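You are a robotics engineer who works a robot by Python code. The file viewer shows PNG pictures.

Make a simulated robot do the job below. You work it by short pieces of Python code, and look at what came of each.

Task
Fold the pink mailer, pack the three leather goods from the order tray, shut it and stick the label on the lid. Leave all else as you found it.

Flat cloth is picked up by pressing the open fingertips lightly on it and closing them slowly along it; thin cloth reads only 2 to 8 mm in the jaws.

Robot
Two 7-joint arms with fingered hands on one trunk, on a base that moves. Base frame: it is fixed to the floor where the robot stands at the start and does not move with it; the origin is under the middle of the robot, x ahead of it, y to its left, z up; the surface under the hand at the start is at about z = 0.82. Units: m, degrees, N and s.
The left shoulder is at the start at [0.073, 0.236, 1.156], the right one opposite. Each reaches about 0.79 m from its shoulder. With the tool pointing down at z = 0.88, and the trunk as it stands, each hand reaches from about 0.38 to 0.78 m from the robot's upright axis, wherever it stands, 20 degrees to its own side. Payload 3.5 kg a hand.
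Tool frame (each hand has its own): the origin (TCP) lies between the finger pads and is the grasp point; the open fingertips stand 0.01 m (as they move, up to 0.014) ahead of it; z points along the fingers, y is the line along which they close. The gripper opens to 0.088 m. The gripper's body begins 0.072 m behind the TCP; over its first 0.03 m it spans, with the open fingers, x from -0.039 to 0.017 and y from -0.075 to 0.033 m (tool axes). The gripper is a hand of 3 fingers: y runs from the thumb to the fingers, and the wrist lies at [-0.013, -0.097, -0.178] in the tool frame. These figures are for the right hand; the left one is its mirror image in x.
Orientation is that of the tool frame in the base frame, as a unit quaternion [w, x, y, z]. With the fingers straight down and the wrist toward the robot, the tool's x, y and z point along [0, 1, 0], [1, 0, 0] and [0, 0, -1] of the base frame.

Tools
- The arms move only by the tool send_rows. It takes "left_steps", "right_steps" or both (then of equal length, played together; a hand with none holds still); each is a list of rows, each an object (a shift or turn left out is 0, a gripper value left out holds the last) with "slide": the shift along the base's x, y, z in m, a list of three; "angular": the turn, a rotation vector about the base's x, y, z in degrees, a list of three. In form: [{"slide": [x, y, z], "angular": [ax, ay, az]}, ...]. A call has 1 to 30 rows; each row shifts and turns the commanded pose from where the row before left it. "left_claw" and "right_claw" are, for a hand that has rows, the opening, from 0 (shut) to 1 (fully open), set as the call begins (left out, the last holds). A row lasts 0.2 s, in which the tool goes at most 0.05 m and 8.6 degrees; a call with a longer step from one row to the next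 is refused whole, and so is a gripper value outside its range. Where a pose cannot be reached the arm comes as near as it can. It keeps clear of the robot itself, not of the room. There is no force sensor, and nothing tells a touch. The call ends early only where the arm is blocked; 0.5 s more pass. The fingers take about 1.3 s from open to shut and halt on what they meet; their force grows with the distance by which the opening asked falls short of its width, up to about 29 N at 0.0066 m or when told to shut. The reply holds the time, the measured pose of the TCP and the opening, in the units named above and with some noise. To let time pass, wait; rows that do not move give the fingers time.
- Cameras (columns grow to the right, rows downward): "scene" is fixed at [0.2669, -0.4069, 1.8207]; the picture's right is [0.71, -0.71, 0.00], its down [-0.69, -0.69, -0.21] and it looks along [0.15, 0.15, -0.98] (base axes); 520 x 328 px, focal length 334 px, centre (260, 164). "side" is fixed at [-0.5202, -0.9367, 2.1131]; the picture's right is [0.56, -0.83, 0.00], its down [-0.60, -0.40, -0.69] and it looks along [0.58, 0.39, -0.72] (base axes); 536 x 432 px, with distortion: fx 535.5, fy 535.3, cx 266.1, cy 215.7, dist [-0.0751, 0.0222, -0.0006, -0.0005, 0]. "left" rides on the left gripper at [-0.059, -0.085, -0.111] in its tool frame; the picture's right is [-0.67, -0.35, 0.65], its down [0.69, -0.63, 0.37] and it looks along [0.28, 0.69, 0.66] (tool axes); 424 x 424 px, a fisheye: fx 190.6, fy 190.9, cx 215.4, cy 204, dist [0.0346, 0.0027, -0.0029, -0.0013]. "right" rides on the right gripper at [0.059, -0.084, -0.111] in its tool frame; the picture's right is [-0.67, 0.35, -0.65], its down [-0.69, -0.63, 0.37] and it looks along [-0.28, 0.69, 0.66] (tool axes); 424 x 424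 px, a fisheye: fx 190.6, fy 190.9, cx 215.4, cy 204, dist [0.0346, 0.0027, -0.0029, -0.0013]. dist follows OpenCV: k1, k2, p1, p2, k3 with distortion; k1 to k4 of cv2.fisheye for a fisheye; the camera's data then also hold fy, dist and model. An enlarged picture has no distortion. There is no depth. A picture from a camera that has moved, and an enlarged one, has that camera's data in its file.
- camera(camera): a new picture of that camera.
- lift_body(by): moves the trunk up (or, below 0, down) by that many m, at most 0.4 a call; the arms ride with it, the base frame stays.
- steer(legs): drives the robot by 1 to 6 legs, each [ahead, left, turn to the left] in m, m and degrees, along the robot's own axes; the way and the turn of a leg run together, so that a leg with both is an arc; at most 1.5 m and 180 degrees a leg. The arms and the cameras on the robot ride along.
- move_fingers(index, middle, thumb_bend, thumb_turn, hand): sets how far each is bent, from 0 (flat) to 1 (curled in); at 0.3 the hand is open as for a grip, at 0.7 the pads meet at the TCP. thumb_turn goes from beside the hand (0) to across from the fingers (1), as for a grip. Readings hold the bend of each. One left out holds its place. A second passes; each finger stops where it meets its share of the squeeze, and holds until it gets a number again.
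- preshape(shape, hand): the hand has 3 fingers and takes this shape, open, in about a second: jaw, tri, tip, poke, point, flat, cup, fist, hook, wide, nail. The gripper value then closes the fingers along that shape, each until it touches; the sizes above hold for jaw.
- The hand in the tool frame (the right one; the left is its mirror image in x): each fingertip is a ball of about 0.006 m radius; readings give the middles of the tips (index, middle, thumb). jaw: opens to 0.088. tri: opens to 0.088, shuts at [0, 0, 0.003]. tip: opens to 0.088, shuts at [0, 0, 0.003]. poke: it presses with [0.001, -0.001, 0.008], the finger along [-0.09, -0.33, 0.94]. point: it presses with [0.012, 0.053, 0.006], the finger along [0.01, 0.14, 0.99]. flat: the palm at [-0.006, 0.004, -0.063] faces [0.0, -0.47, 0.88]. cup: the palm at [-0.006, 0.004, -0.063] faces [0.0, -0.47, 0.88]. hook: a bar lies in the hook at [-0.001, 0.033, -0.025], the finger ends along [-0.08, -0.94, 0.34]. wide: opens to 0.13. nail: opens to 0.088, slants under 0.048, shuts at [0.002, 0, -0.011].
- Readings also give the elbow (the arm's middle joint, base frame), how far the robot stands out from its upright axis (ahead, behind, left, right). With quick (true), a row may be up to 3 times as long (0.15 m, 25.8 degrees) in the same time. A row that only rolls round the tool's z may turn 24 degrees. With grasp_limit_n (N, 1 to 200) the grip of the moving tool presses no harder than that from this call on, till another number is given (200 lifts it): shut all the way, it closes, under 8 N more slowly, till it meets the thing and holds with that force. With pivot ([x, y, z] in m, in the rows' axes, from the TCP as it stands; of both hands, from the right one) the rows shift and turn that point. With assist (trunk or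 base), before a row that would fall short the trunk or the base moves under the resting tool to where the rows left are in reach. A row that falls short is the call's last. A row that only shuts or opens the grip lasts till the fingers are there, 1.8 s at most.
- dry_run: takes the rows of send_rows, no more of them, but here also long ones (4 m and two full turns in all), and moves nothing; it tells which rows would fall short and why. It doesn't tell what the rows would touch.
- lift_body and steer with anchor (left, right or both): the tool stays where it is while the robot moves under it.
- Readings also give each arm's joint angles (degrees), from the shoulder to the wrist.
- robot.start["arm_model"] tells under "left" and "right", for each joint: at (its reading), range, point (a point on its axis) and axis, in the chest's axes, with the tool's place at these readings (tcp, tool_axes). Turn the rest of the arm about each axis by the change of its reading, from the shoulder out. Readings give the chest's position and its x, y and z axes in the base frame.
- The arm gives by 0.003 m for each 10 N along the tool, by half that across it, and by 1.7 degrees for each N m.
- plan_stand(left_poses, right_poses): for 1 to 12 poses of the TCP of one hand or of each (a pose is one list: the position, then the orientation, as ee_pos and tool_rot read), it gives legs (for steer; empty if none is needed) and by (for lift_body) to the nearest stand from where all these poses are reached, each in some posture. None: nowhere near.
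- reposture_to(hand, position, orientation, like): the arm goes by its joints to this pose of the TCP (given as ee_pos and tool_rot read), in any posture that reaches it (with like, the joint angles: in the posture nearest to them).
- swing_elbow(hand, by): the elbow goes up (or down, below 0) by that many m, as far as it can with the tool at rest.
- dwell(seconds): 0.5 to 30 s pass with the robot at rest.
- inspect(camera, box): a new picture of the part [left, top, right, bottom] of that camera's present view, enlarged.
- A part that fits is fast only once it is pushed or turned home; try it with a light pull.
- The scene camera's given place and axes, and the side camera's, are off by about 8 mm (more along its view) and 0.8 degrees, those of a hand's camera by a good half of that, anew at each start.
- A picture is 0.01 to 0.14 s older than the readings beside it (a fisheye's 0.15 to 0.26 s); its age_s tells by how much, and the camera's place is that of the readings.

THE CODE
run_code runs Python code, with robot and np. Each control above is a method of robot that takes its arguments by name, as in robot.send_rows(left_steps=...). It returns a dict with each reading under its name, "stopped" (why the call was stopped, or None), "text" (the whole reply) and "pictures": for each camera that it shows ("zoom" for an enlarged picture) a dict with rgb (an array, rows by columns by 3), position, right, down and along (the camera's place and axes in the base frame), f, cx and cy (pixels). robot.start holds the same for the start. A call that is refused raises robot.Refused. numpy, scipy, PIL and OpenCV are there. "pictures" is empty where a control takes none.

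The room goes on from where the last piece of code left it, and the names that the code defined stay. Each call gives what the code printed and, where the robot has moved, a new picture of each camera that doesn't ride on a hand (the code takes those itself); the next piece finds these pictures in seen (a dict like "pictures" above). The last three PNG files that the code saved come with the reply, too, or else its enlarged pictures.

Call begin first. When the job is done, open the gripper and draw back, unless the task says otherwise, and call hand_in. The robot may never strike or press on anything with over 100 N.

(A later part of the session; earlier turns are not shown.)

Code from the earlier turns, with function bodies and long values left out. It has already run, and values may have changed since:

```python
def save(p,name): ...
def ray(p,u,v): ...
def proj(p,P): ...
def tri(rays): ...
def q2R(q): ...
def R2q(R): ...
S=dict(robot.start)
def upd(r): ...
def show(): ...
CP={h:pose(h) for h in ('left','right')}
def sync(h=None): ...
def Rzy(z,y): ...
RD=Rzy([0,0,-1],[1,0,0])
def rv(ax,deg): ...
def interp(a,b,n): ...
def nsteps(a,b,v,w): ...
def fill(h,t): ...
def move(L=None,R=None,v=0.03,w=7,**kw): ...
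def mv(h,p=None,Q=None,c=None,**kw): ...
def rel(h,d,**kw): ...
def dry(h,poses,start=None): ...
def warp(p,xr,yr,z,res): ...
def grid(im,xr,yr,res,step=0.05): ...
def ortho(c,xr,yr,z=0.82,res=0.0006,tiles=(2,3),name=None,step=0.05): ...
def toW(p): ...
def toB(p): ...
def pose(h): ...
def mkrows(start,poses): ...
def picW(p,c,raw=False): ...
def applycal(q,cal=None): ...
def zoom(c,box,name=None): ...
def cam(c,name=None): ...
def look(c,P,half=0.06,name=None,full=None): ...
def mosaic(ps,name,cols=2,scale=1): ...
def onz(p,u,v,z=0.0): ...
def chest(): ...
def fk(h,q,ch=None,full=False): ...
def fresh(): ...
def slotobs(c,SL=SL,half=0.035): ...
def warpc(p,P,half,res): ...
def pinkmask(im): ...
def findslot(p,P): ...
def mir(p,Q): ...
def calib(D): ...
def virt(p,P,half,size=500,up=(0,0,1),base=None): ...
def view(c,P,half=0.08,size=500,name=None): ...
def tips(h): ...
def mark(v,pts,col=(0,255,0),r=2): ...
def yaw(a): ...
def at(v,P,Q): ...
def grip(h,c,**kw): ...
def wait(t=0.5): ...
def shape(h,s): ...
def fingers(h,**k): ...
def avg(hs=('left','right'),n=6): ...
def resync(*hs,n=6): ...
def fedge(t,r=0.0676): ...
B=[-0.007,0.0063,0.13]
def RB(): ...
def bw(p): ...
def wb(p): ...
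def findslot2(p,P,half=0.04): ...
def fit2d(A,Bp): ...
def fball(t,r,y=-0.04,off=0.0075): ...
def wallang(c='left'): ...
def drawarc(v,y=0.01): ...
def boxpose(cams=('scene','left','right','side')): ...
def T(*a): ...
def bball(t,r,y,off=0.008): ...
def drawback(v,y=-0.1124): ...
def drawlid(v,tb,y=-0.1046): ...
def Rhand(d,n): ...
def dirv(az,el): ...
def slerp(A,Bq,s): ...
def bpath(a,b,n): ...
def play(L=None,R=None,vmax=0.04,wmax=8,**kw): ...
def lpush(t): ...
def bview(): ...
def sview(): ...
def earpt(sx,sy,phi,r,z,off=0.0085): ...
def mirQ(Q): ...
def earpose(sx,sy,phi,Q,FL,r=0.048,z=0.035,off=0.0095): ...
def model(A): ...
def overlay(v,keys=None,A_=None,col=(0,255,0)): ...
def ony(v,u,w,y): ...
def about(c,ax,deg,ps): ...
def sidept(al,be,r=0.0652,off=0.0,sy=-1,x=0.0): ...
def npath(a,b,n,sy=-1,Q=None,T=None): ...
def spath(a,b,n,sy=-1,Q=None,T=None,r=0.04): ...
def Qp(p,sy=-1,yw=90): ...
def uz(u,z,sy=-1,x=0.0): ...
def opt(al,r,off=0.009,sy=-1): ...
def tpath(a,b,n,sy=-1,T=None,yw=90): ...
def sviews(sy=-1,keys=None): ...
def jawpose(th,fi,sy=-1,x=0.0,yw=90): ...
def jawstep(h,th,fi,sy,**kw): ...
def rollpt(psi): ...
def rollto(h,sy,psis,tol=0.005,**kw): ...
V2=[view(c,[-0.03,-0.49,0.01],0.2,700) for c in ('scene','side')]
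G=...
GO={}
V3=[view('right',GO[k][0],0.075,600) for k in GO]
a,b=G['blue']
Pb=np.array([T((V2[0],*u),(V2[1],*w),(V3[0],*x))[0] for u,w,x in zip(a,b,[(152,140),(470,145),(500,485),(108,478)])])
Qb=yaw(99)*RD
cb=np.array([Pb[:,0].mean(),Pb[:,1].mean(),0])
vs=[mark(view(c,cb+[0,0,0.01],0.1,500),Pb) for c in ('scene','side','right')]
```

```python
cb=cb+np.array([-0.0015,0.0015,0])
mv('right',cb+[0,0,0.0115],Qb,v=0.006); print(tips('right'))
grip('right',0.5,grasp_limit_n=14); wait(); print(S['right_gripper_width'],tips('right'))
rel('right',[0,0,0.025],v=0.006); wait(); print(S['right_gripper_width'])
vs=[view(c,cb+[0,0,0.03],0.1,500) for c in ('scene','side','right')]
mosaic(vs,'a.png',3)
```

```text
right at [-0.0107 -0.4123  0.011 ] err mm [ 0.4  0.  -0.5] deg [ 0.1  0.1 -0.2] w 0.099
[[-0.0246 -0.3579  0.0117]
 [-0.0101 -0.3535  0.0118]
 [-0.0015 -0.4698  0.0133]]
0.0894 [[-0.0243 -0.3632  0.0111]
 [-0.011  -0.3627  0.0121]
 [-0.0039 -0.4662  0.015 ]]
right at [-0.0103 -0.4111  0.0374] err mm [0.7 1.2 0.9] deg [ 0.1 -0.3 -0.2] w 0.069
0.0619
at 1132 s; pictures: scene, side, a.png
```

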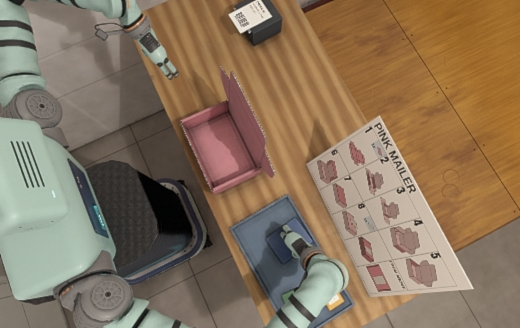

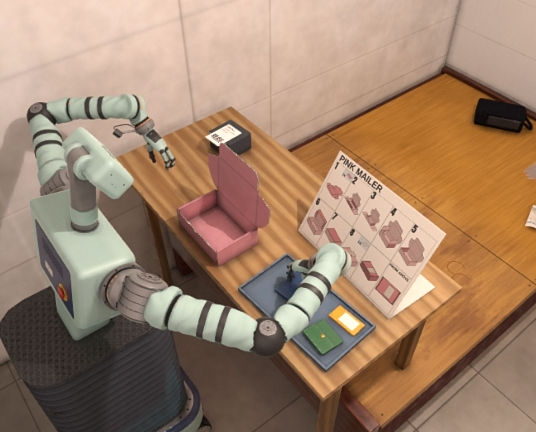

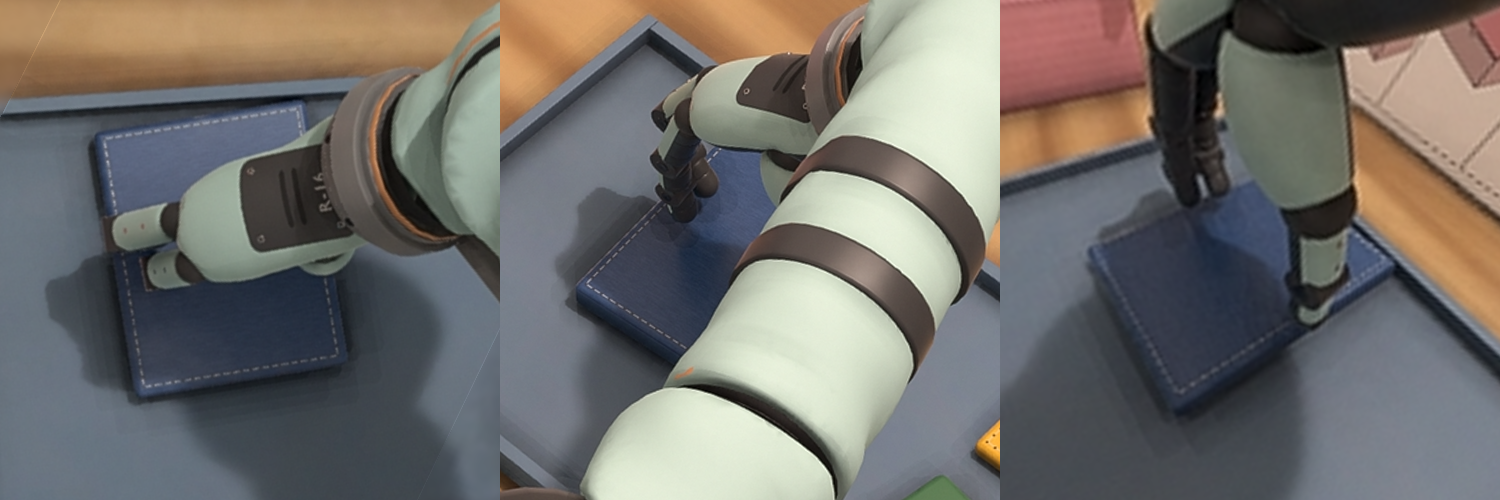

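```python
P2=np.array([onz(vs[0],u,w,0.0142) for u,w in [(95,134),(303,100),(346,362),(137,399)]]); print(P2.round(4))
cb=np.array([P2[:,0].mean(),P2[:,1].mean(),0]); ex=(P2[0]+P2[1]-P2[2]-P2[3])/2; ey=(P2[0]+P2[3]-P2[1]-P2[2])/2
yw=np.degrees(np.arctan2(ex[1]-ey[0],ex[0]+ey[1])); print(cb,yw,np.linalg.norm(ex),np.linalg.norm(ey))
grip('right',0.77,grasp_limit_n=200); wait(); print(S['right_fingertips'])
Qb=yaw(90+yw)*rv([0,1,0],-1.0)*RD
mv('right',cb+[-0.001,0,0.028],Qb,v=0.006,quiet=True); wait(); print(tips('right'))
for z in [0.012,0.009,0.007]:
    mv('right',cb+[-0.001,0,z],Qb,v=0.004); wait(); print(z,tips('right').round(4).tolist())
vs=[view(c,cb+[0,0,0.01],0.08,500) for c in ('scene','side','right')]
mosaic(vs,'a.png',3)
```

```text
[[ 0.0369 -0.3502  0.0142]
 [ 0.0515 -0.435   0.0142]
 [-0.0555 -0.4524  0.0142]
 [-0.0705 -0.3676  0.0142]]
[-0.0094 -0.4013  0.    ] 9.514453495286503 0.10860011676626863 0.08606659523811726
[[0.0047, 0.0546, -0.0009], [-0.0105, 0.0554, -0.0005], [-0.0004, -0.0561, -0.0017]]
[[-0.0231 -0.3484  0.0304]
 [-0.0082 -0.3451  0.0301]
 [ 0.0001 -0.4567  0.0289]]
right at [-0.0102 -0.401   0.012 ] err mm [0.2 0.3 0. ] deg [ 0.2 -0.2 -0.1] w 0.1014
0.012 [[-0.0236, -0.3479, 0.0142], [-0.0088, -0.3446, 0.0139], [-0.0005, -0.4563, 0.0127]]
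right at [-0.0108 -0.4013  0.0102] err mm [-0.5  0.   1.2] deg [ 0.2 -0.3 -0.1] w 0.102
0.009 [[-0.0243, -0.3482, 0.0122], [-0.011, -0.3442, 0.0111], [-0.0011, -0.4566, 0.0107]]
right at [-0.0108 -0.4008  0.0098] err mm [-0.4  0.5  2.8] deg [ 0.1 -0.2 -0.1] w 0.1018
0.007 [[-0.0242, -0.3478, 0.0121], [-0.011, -0.3438, 0.011], [-0.0011, -0.4562, 0.0104]]
at 1138 s; pictures: scene, side, a.png
```

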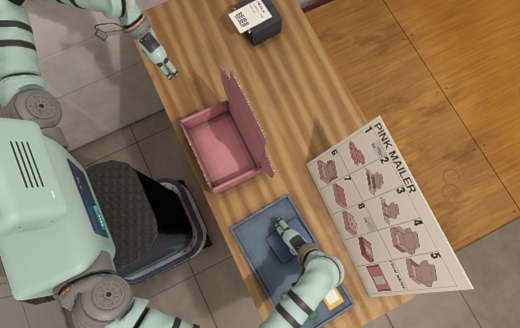

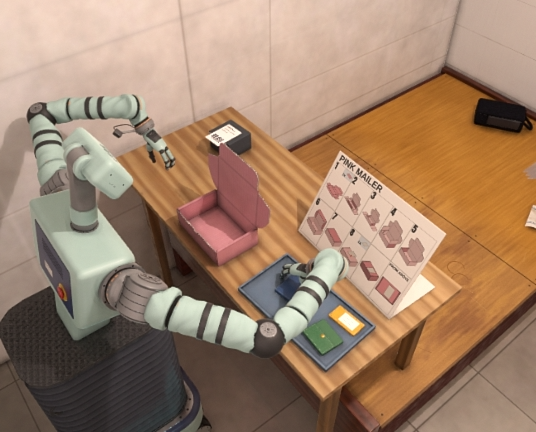

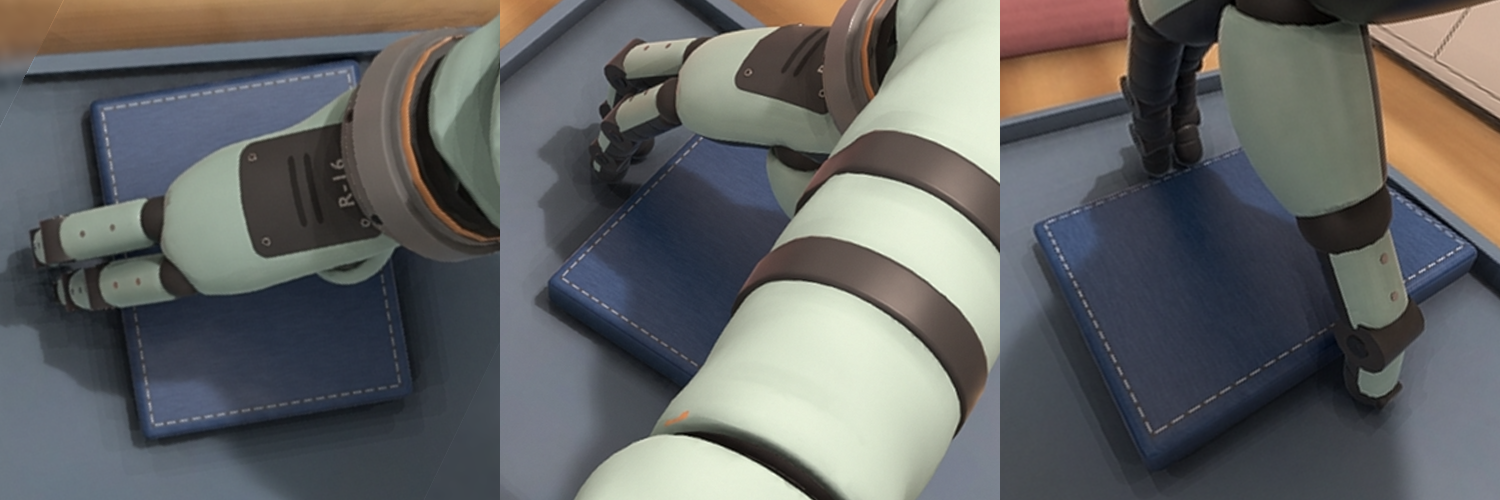

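```python
mv('right',cb+[-0.001,0,0.009],Qb,v=0.004,quiet=True)
grip('right',0.55,grasp_limit_n=5); wait(1.0); print(S['right_gripper_width'],S['right_fingertips'],tips('right').round(4).tolist(),pose('right')[0])
vs=[view('right',cb+[0,0,0.01],0.08,500)]
rel('right',[0,0,0.005],v=0.002); wait(); print(S['right_gripper_width'],S['right_fingertips'],tips('right').round(4).tolist())
vs+=[view('right',cb+[0,0,0.01],0.08,500)]
rel('right',[0,0,0.012],v=0.003); wait(); print(S['right_gripper_width'],S['right_fingertips'],tips('right').round(4).tolist())
vs+=[view('right',cb+[0,0,0.01],0.08,500)]
mosaic(vs,'a.png',3)
```

```text
0.0887 [[0.0053, 0.0493, 0.0029], [-0.0085, 0.049, 0.003], [0.0001, -0.0507, 0.0017]] [[-0.0228, -0.3525, 0.0114], [-0.0092, -0.3506, 0.0114], [-0.0017, -0.4504, 0.0103]] [-0.0098 -0.4004  0.0132]
right at [-0.0088 -0.4009  0.0141] err mm [1.5 0.4 0.1] deg [ 0.3 -0.2 -0.1] w 0.0866
0.0867 [[0.004, 0.0486, 0.0014], [-0.0092, 0.0487, 0.0033], [0.0001, -0.0507, 0.0017]] [[-0.0208, -0.3537, 0.0136], [-0.0078, -0.3514, 0.0117], [-0.0007, -0.451, 0.0113]]
right at [-0.0093 -0.4006  0.0264] err mm [1.  0.6 0.4] deg [ 0.2 -0.2 -0.1] w 0.0871
0.0871 [[0.0048, 0.0497, 0.0016], [-0.0092, 0.0487, 0.0033], [0.0001, -0.0507, 0.0017]] [[-0.0222, -0.3524, 0.0257], [-0.0082, -0.351, 0.024], [-0.0011, -0.4506, 0.0236]]
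at 1143 s; pictures: scene, side, a.png
```

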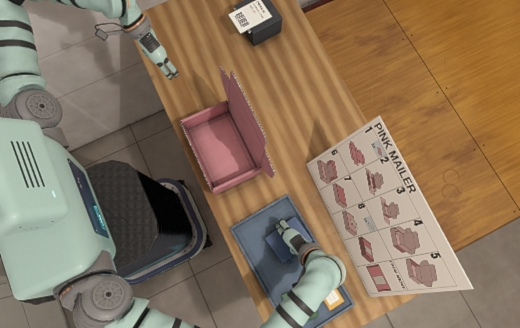

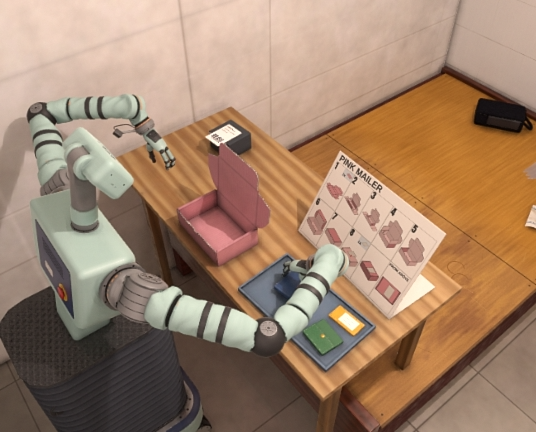

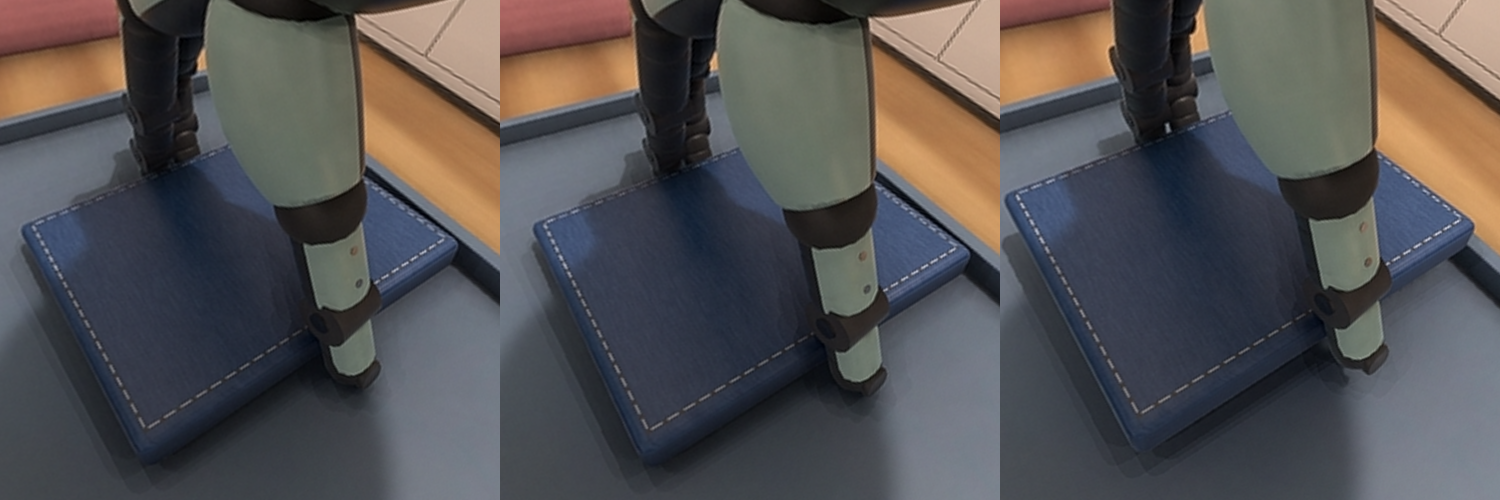

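```python
wait(1.0); print(S['right_gripper_width'],S['right_fingertips'])
Qb2=RB()*yaw(90)*rv([0,1,0],-1.0)*RD
mv('right',np.array([-0.055,-0.385,0.035]),Qb2,v=0.008,w=2,quiet=True)
mv('right',np.array([-0.068,-0.36,0.10]),None,v=0.012); print(S['right_fingertips'])
vs=[view('right',CP['right'][0],0.08,500)]
assert S['right_gripper_width']>0.082
mv('right',bw([0.002,0.03,0.10]),None,v=0.015); wait(); print(S['right_fingertips'])
vs+=[view(c,bw([0,0.03,0.06]),0.13,500) for c in ('scene','side')]
mosaic(vs,'a.png',3)
```

```text
0.0871 [[0.0048, 0.0497, 0.0016], [-0.0092, 0.0487, 0.0033], [0.0001, -0.0507, 0.0017]]
right at [-0.066  -0.3601  0.1   ] err mm [ 2.  -0.1  0. ] deg [ 0.1 -0.2  0.5] w 0.0877
[[0.0048, 0.0474, 0.0024], [-0.0092, 0.0487, 0.0033], [0.0009, -0.0519, 0.0013]]
right at [-0.0697 -0.0417  0.1008] err mm [-1.9 -0.1  0.8] deg [-0.1 -0.1 -0.2] w 0.075
[[0.0053, 0.0404, 0.0052], [-0.0092, 0.0419, 0.0031], [-0.0003, -0.0411, 0.0026]]
at 1153 s; pictures: scene, side, a.png
```

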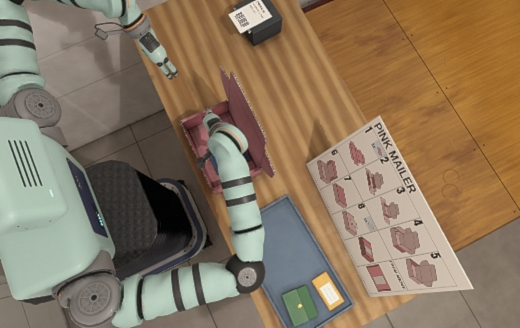

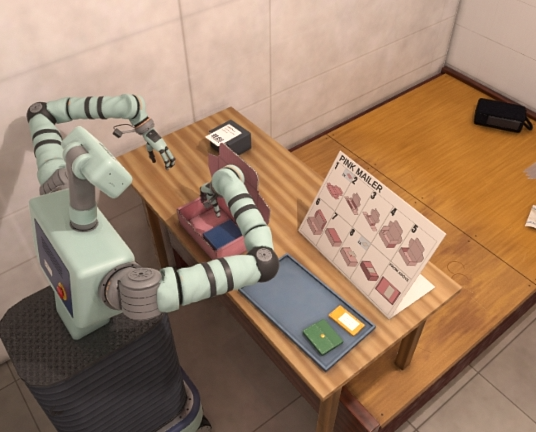

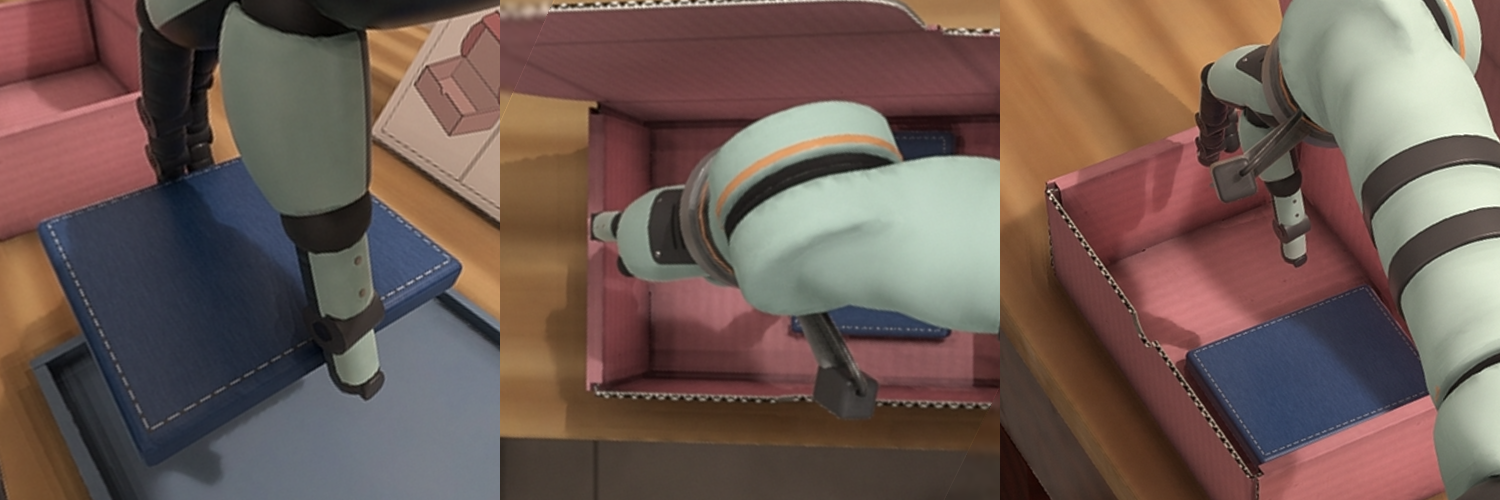

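```python
mv('right',bw([-0.02,-0.10,0.14]),None,quiet=True)
mv('right',np.array([-0.10,-0.30,0.16]),yaw(70)*RD,quiet=True); wait()
V=[view(c,bw([0,0.0,0.03]),0.15,600) for c in ('scene','side','right')]
mosaic([overlay(v,['base','front','back','oL','oR']) for v in V],'a.png',3)
```

```text
at 1157 s; pictures: scene, side, a.png
```

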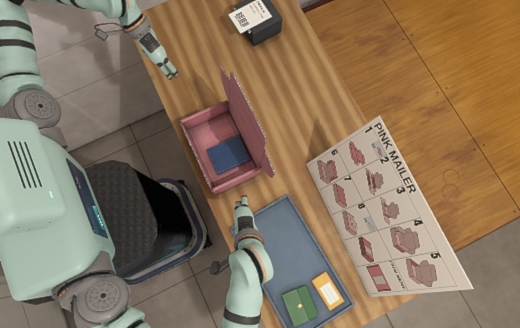

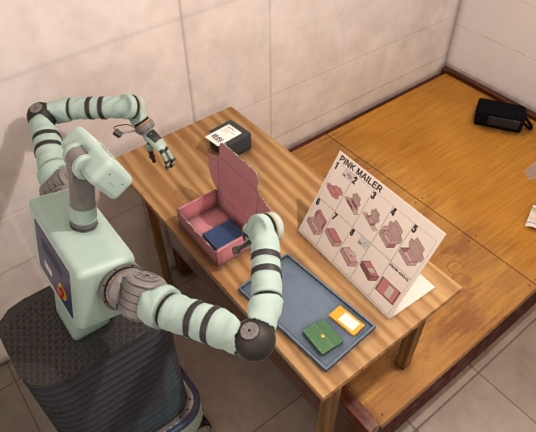

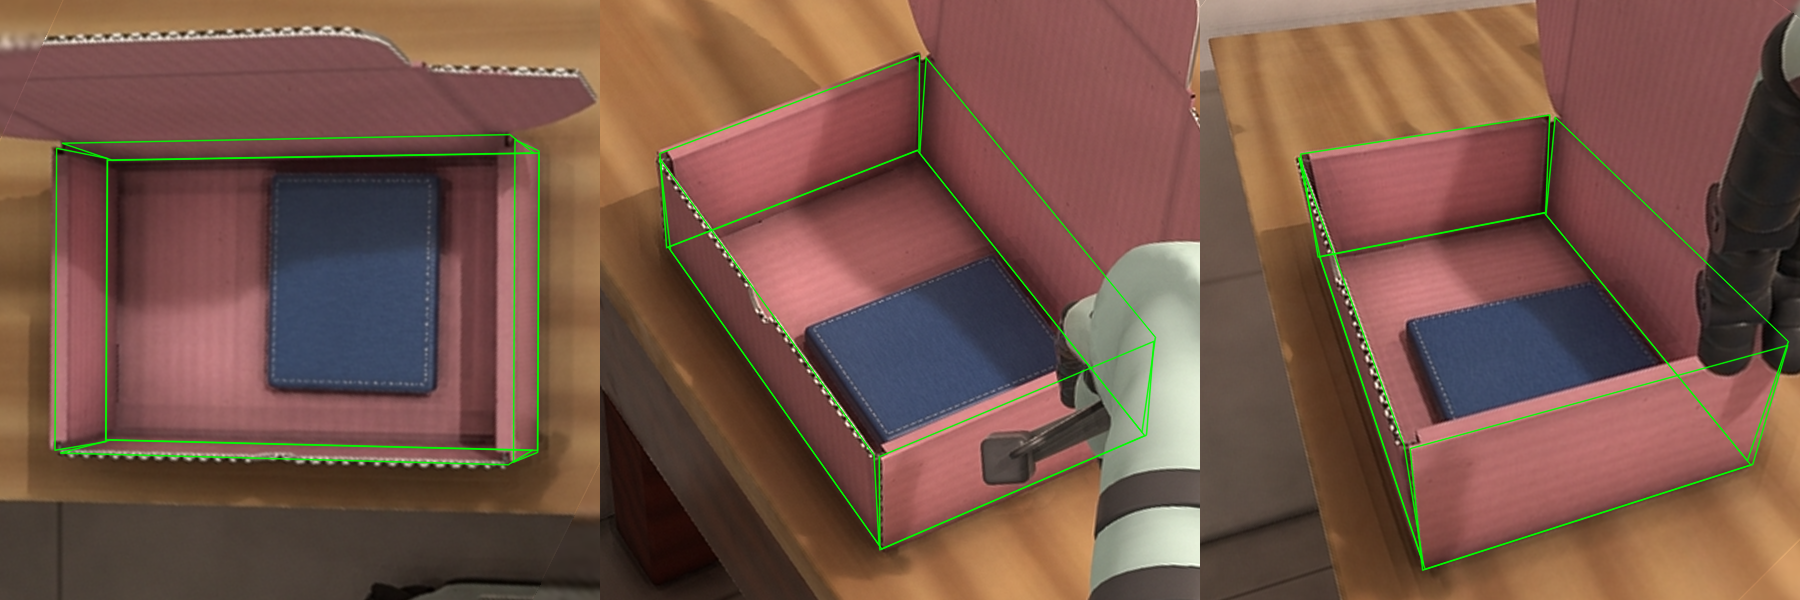

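```python
Pbl=np.array([wb(T((V[0],*u),(V[1],*w))[0]) for u,w in [((271,176),(395,259)),((269,386),(207,329))]]); print(Pbl.round(4))
shape('right','jaw'); grip('right',1.0,grasp_limit_n=200)
mv('right',np.array([-0.06,-0.48,0.09]),yaw(-20)*rv([0,1,0],-15)*RD,quiet=True); wait()
pc=cam('right'); print(pc['position'])
V4=[view('right',GO['green'][0],0.065,700),view('right',GO['yel'][0],0.065,700)]
mosaic(V4,'a.png',2)
```

```text
[[ 0.0652  0.0207  0.0085]
 [-0.0432  0.0207  0.0122]]
[-0.1389 -0.3942  0.1704]
at 1162 s; pictures: scene, side, a.png
```

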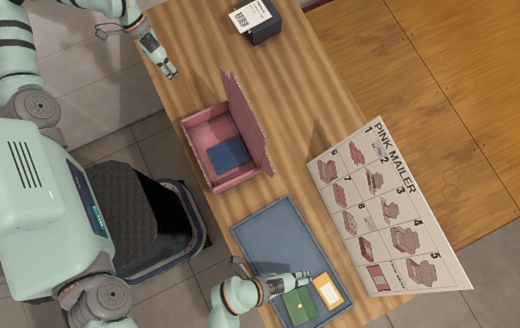

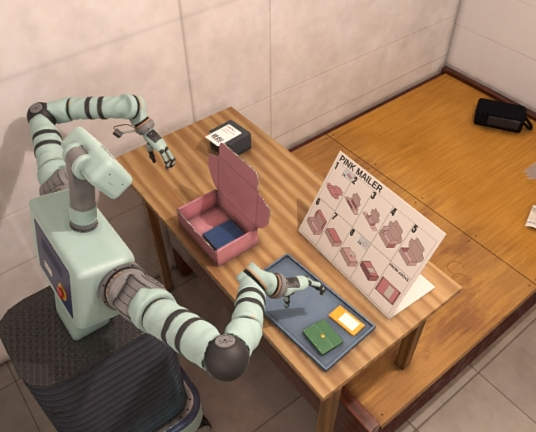

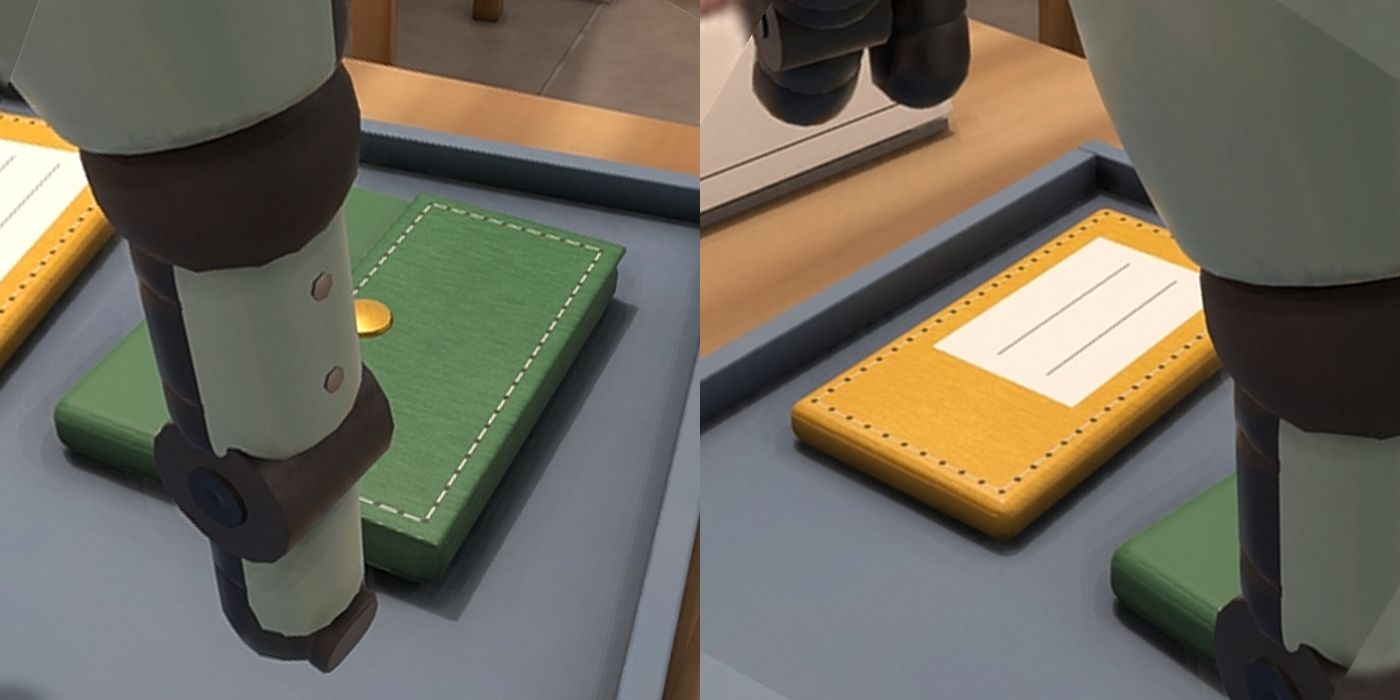

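```python
mv('right',np.array([-0.062,-0.573,0.07]),yaw(-4)*RD,quiet=True)
shape('right','nail')
vs=[]
for c in [1.0,0.92,0.82,0.68,0.56]:
    grip('right',c); wait(); print(c,S['right_gripper_width'],S['right_fingertips'],S['right_bend'])
    if c in (0.92,0.82,0.68,0.56): vs.append(view('right',CP['right'][0]+[0,0,0.01],0.06,450))
mosaic(vs,'a.png',4)
```

```text
1.0 0.0814 [[-0.0006, 0.0485, 0.0023], [-0.0074, -0.003, -0.0393], [0.0001, -0.0492, 0.0012]] [0.31, 0.93, 0.34, 0.97]
0.92 0.0795 [[0.0006, 0.0455, 0.0022], [-0.0074, -0.003, -0.0393], [0.0004, -0.0468, 0.0019]] [0.33, 0.93, 0.32, 0.98]
0.82 0.0716 [[0.0, 0.0418, 0.003], [-0.0078, -0.0031, -0.0395], [0.0003, -0.0424, 0.0015]] [0.37, 0.93, 0.38, 1.0]
0.68 0.0593 [[0.0001, 0.035, -0.0036], [-0.007, -0.0021, -0.0392], [0.0008, -0.0376, -0.0049]] [0.46, 0.93, 0.38, 1.0]
0.56 0.049 [[-0.0002, 0.0298, -0.0107], [-0.007, -0.0021, -0.0392], [-0.0001, -0.031, -0.0098]] [0.54, 0.93, 0.38, 1.0]
at 1172 s; pictures: scene, side, a.png
```

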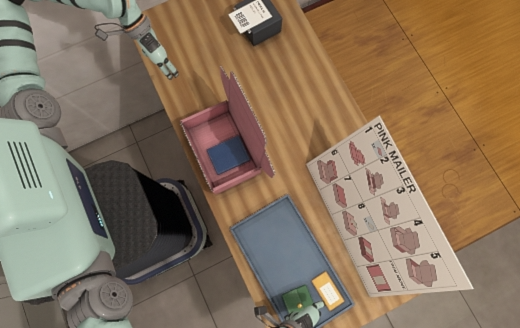

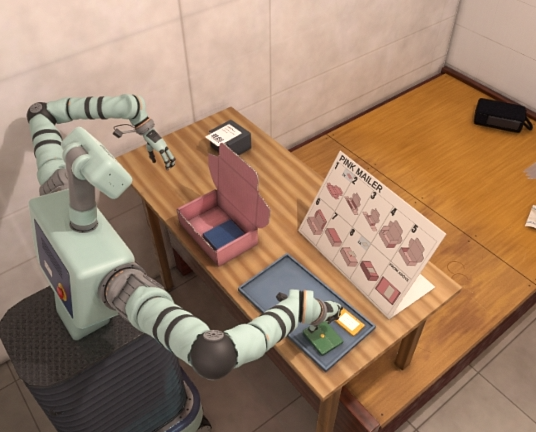

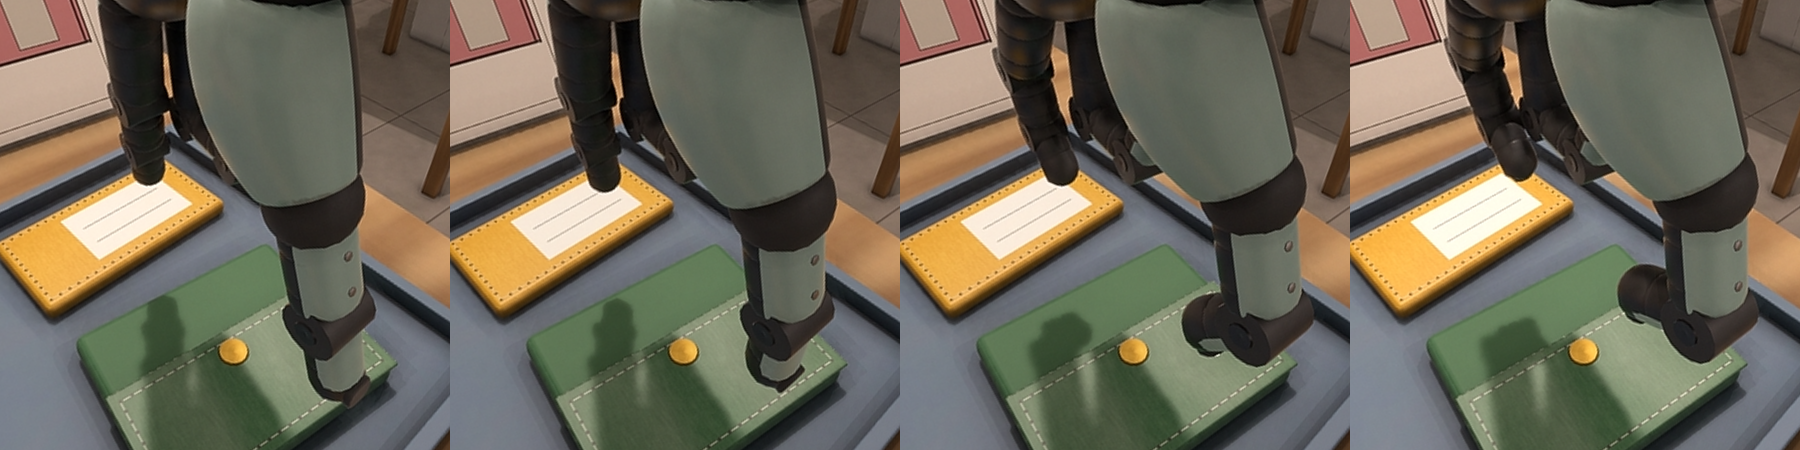

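```python
Pg=np.array([onz(vs[0],u,w,0.0125) for u,w in [(77,340),(271,243),(397,362)]]); print(Pg.round(4),(Pg[0]+Pg[2])/2)
Pg2=np.array([onz(V2[0],u,w,0.0125) for u,w in G['green'][0]]); print(Pg2.round(4),Pg2.mean(0))
cg=np.array([*((Pg[0]+Pg[2])/2+Pg2.mean(0))[:2]/2,0]); print(cg)
shape('right','jaw'); grip('right',0.97); wait(); print(S['right_fingertips'])
resync('right',n=4)
Qg=yaw(-4)*rv([0,1,0],-0.5)*RD
mv('right',cg+[0,0,0.028],Qg,v=0.012); wait(); print(tips('right').round(4).tolist())
v1=[view(c,cg+[0,0,0.01],0.08,450) for c in ('scene','side','right')]
for z in [0.015,0.012,0.010]:
    mv('right',cg+[0,0,z],Qg,v=0.004); wait(); print(z,tips('right').round(4).tolist())
v2=[view(c,cg+[0,0,0.01],0.08,450) for c in ('scene','side','right')]
mosaic(v1+v2,'a.png',3)
```

```text
[[-0.0219 -0.5347  0.0125]
 [-0.029  -0.6244  0.0125]
 [-0.1007 -0.6208  0.0125]] [-0.0613 -0.5778  0.0125]
[[-0.0241 -0.5302  0.0125]
 [-0.0299 -0.6179  0.0125]
 [-0.1022 -0.6139  0.0125]
 [-0.0968 -0.5248  0.0125]] [-0.0632 -0.5717  0.0125]
[-0.0623 -0.5747  0.    ]
[[0.0049, 0.047, 0.0035], [-0.0092, 0.0489, 0.0028], [-0.0001, -0.0492, 0.0008]]
right resync mm [ 0.8 -1.1  0.1] sd [0. 0. 0.]
right at [-0.0633 -0.5756  0.0276] err mm [-1.  -0.8 -0.4] deg [-0.  -0.2 -0. ] w 0.0808
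[[-0.0161, -0.5739, 0.0248], [-0.0152, -0.5881, 0.0256], [-0.1124, -0.5721, 0.0264]]
right at [-0.0613 -0.5754  0.014 ] err mm [ 0.9 -0.7 -1. ] deg [ 0.  -0.2 -0. ] w 0.0808
0.015 [[-0.0143, -0.5739, 0.011], [-0.0134, -0.5881, 0.0117], [-0.1106, -0.5721, 0.0125]]
right at [-0.0614 -0.5754  0.0135] err mm [ 0.9 -0.6  1.5] deg [ 0.2 -0.5  0. ] w 0.0804
0.012 [[-0.013, -0.5729, 0.0112], [-0.0121, -0.5871, 0.0119], [-0.1093, -0.5712, 0.0121]]
right at [-0.0599 -0.5742  0.0138] err mm [2.4 0.5 3.8] deg [ 0.  -0.8 -0.1] w 0.0807
0.01 [[-0.0127, -0.5727, 0.0114], [-0.0118, -0.5869, 0.0122], [-0.1077, -0.5715, 0.0117]]
at 1183 s; pictures: scene, side, a.png
```

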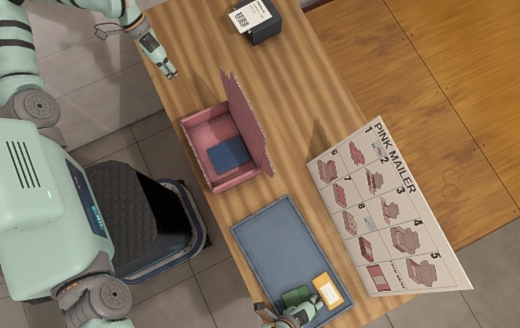

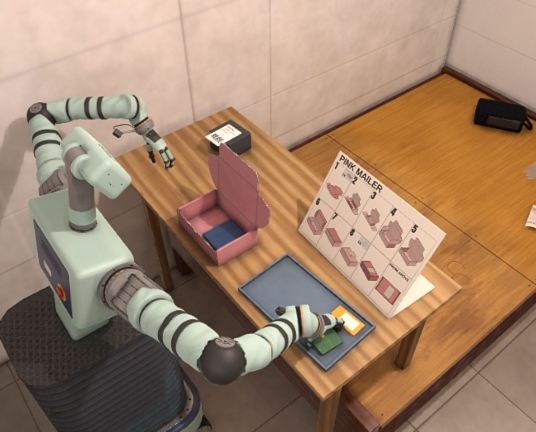

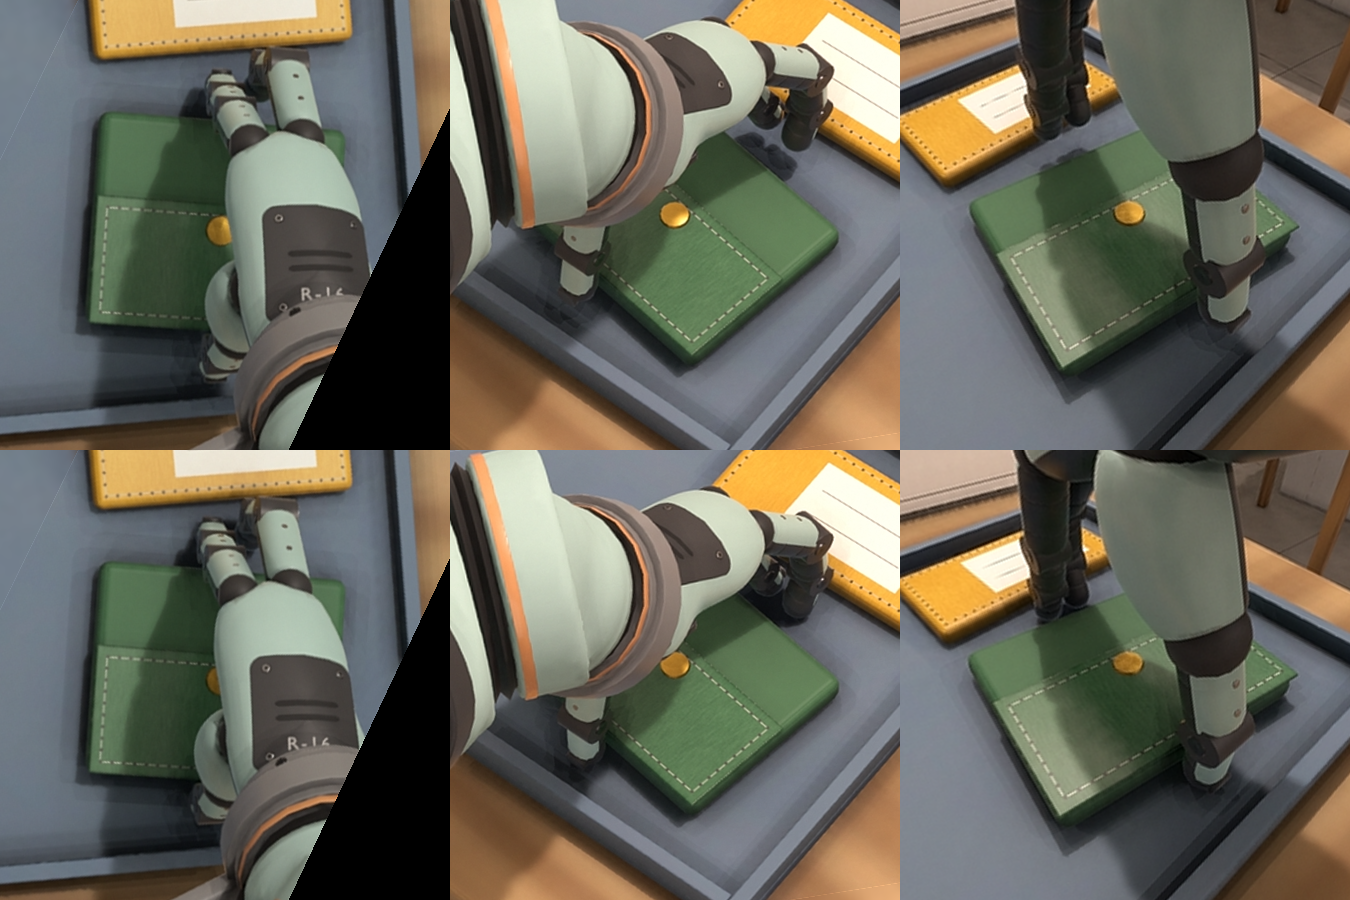

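```python
r1,r2=onz(v1[0],20,425,0.011),onz(v1[0],200,414,0.011); print(r1,r2)
xr=np.interp(-cg[1],[-r1[1],-r2[1]],[r1[0],r2[0]]); print(xr)
mv('right',cg+[0,0,0.012],Qg,v=0.004,quiet=True)
grip('right',0.6,grasp_limit_n=6); print(S['right_gripper_width'],S['right_fingertips'],tips('right').round(4).tolist())
mv('right',cg+[0,0,0.027],Qg,v=0.005); print(S['right_fingertips'])
if S['right_gripper_width']>0.066:
    mv('right',np.array([xr,cg[1],0.027]),Qg,v=0.016); print(S['right_fingertips'])
    if S['right_gripper_width']>0.066:
        mv('right',np.array([xr,cg[1],0.019]),Qg,v=0.004); print(S['right_fingertips'])
wait()
v2=[view(c,CP['right'][0],0.08,500) for c in ('scene','side','right')]
mosaic(v2,'a.png',3)
```

```text
[-0.1324 -0.5011  0.011 ] [-0.1293 -0.5654  0.011 ]
-0.12927897232149843
0.0739 [[0.0054, 0.0444, 0.0027], [-0.0093, 0.0417, 0.003], [-0.0007, -0.044, 0.0028]] [[-0.0162, -0.5725, 0.0129], [-0.0199, -0.587, 0.0126], [-0.1048, -0.5726, 0.0116]]
right at [-0.0613 -0.5754  0.0267] err mm [ 0.9 -0.7 -0.3] deg [ 0.  -0.2 -0. ] w 0.0711
[[0.0049, 0.0432, 0.0037], [-0.0094, 0.0434, 0.0036], [-0.0006, -0.0415, 0.0025]]
right at [-0.1291 -0.5754  0.028 ] err mm [ 0.1 -0.6  1. ] deg [ 0.  -0.2 -0. ] w 0.0717
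[[0.0047, 0.0408, 0.0045], [-0.0094, 0.0434, 0.0036], [-0.0009, -0.0408, 0.0034]]
right at [-0.1287 -0.5744  0.0205] err mm [0.5 0.3 1.5] deg [ 0.1 -0.4 -0. ] w 0.0718
[[0.0047, 0.0408, 0.0045], [-0.0094, 0.0434, 0.0036], [-0.0009, -0.0408, 0.0034]]
at 1190 s; pictures: scene, side, a.png
```

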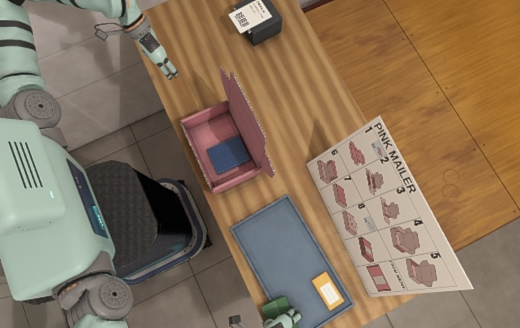

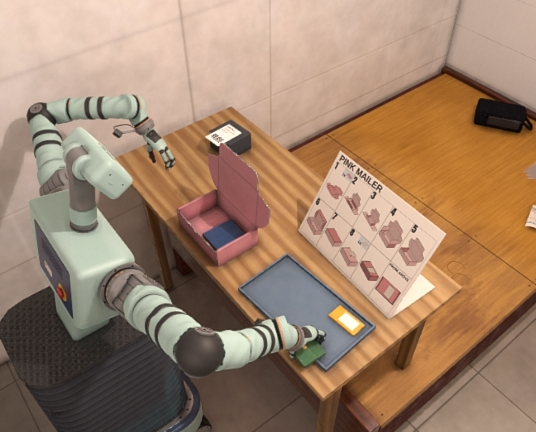

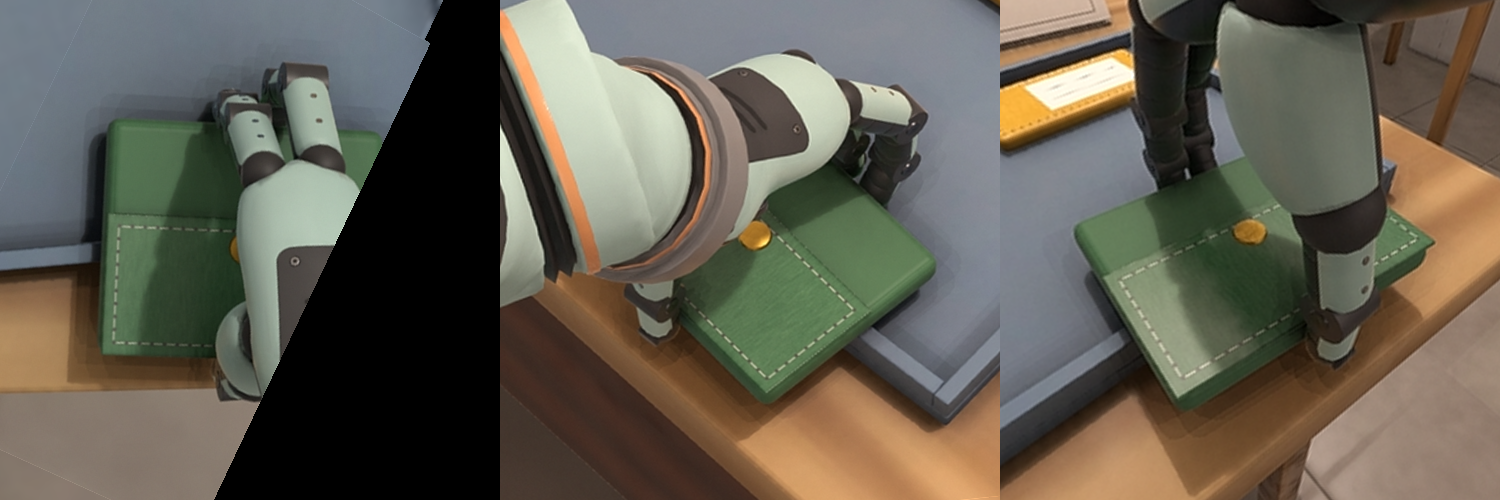

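```python
for z in [0.017,0.015]:
    mv('right',np.array([xr,cg[1],z]),Qg,v=0.002); wait(); print(S['right_gripper_width'],S['right_fingertips'],tips('right').round(4).tolist())
v2=[view(c,CP['right'][0],0.06,500) for c in ('scene','side','right')]
mosaic(v2,'a.png',3)
```

```text
right at [-0.1291 -0.5741  0.0202] err mm [0.2 0.7 3.2] deg [ 0.1 -0.4 -0. ] w 0.0718
0.0718 [[0.0044, 0.0425, 0.0043], [-0.0094, 0.0434, 0.0036], [0.0, -0.0406, 0.0032]] [[-0.0863, -0.5726, 0.0163], [-0.0863, -0.5864, 0.017], [-0.1695, -0.5713, 0.0161]]
right at [-0.1297 -0.5743  0.0185] err mm [-0.4  0.4  3.5] deg [ 0.1 -0.4  0.1] w 0.0718
0.0718 [[0.0044, 0.0425, 0.0043], [-0.0094, 0.0434, 0.0036], [0.0, -0.0406, 0.0032]] [[-0.087, -0.5728, 0.0149], [-0.087, -0.5866, 0.0156], [-0.1702, -0.5716, 0.0147]]
at 1192 s; pictures: scene, side, a.png
```

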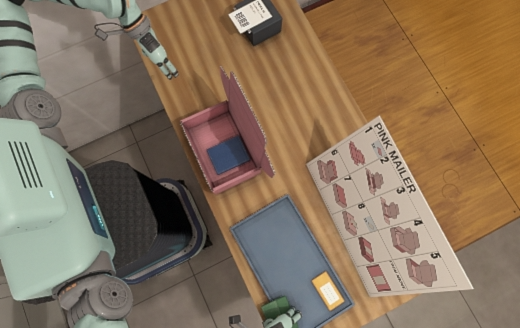

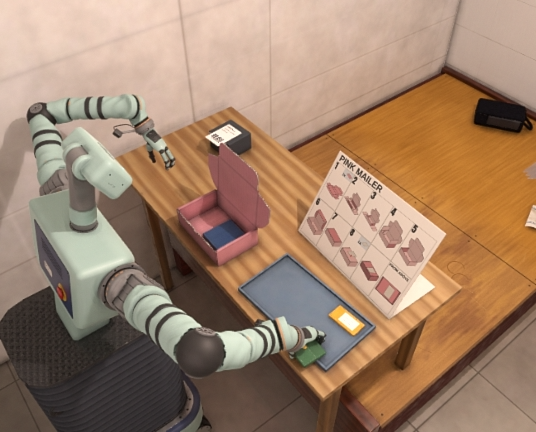

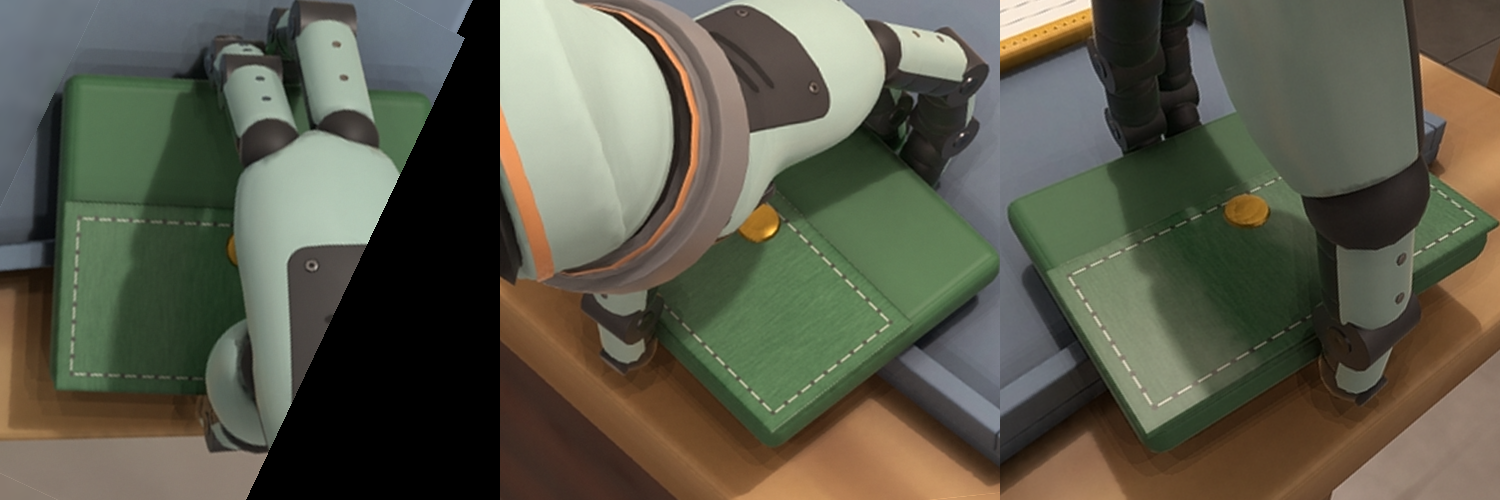

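```python
Qg2=RB()*rv([0,1,0],-0.5)*RD
P=[(np.array([xr,cg[1],0.03]),Qg),(np.array([-0.10,-0.54,0.04]),Qg),(np.array([-0.082,-0.36,0.04]),Qg2),(np.array([-0.08,-0.27,0.10]),Qg2),(bw([-0.006,-0.022,0.10]),Qg2),(bw([0.0,-0.022,0.045]),Qg2)]
print(dry('right',P))
segs=[];a=CP['right']
for t,v in zip(P,[0.007,0.018,0.03,0.028,0.028,0.018]):
    segs+=interp(a,t,nsteps(a,t,v,5)); a=t
print(len(segs))
play(R=segs,grasp_limit_n=8); print(S['right_fingertips'])
v2=[view(c,CP['right'][0],0.1,500) for c in ('scene','side','right')]
mosaic(v2,'a.png',3)
```

```text
every row is in reach
right fingertips at the last pose, as now bent (base frame): [[0.396, -0.174, 0.861], [0.392, -0.186, 0.862], [0.315, -0.15, 0.862]]
28
right at [-0.0698 -0.0914  0.0449] err mm [ 0.3  2.1 -0.1] deg [0.1 0.2 0. ] w 0.0715
[[0.0055, 0.0422, 0.0038], [-0.0087, 0.0417, 0.0038], [0.0, -0.0406, 0.0032]]
at 1198 s; pictures: scene, side, a.png
```

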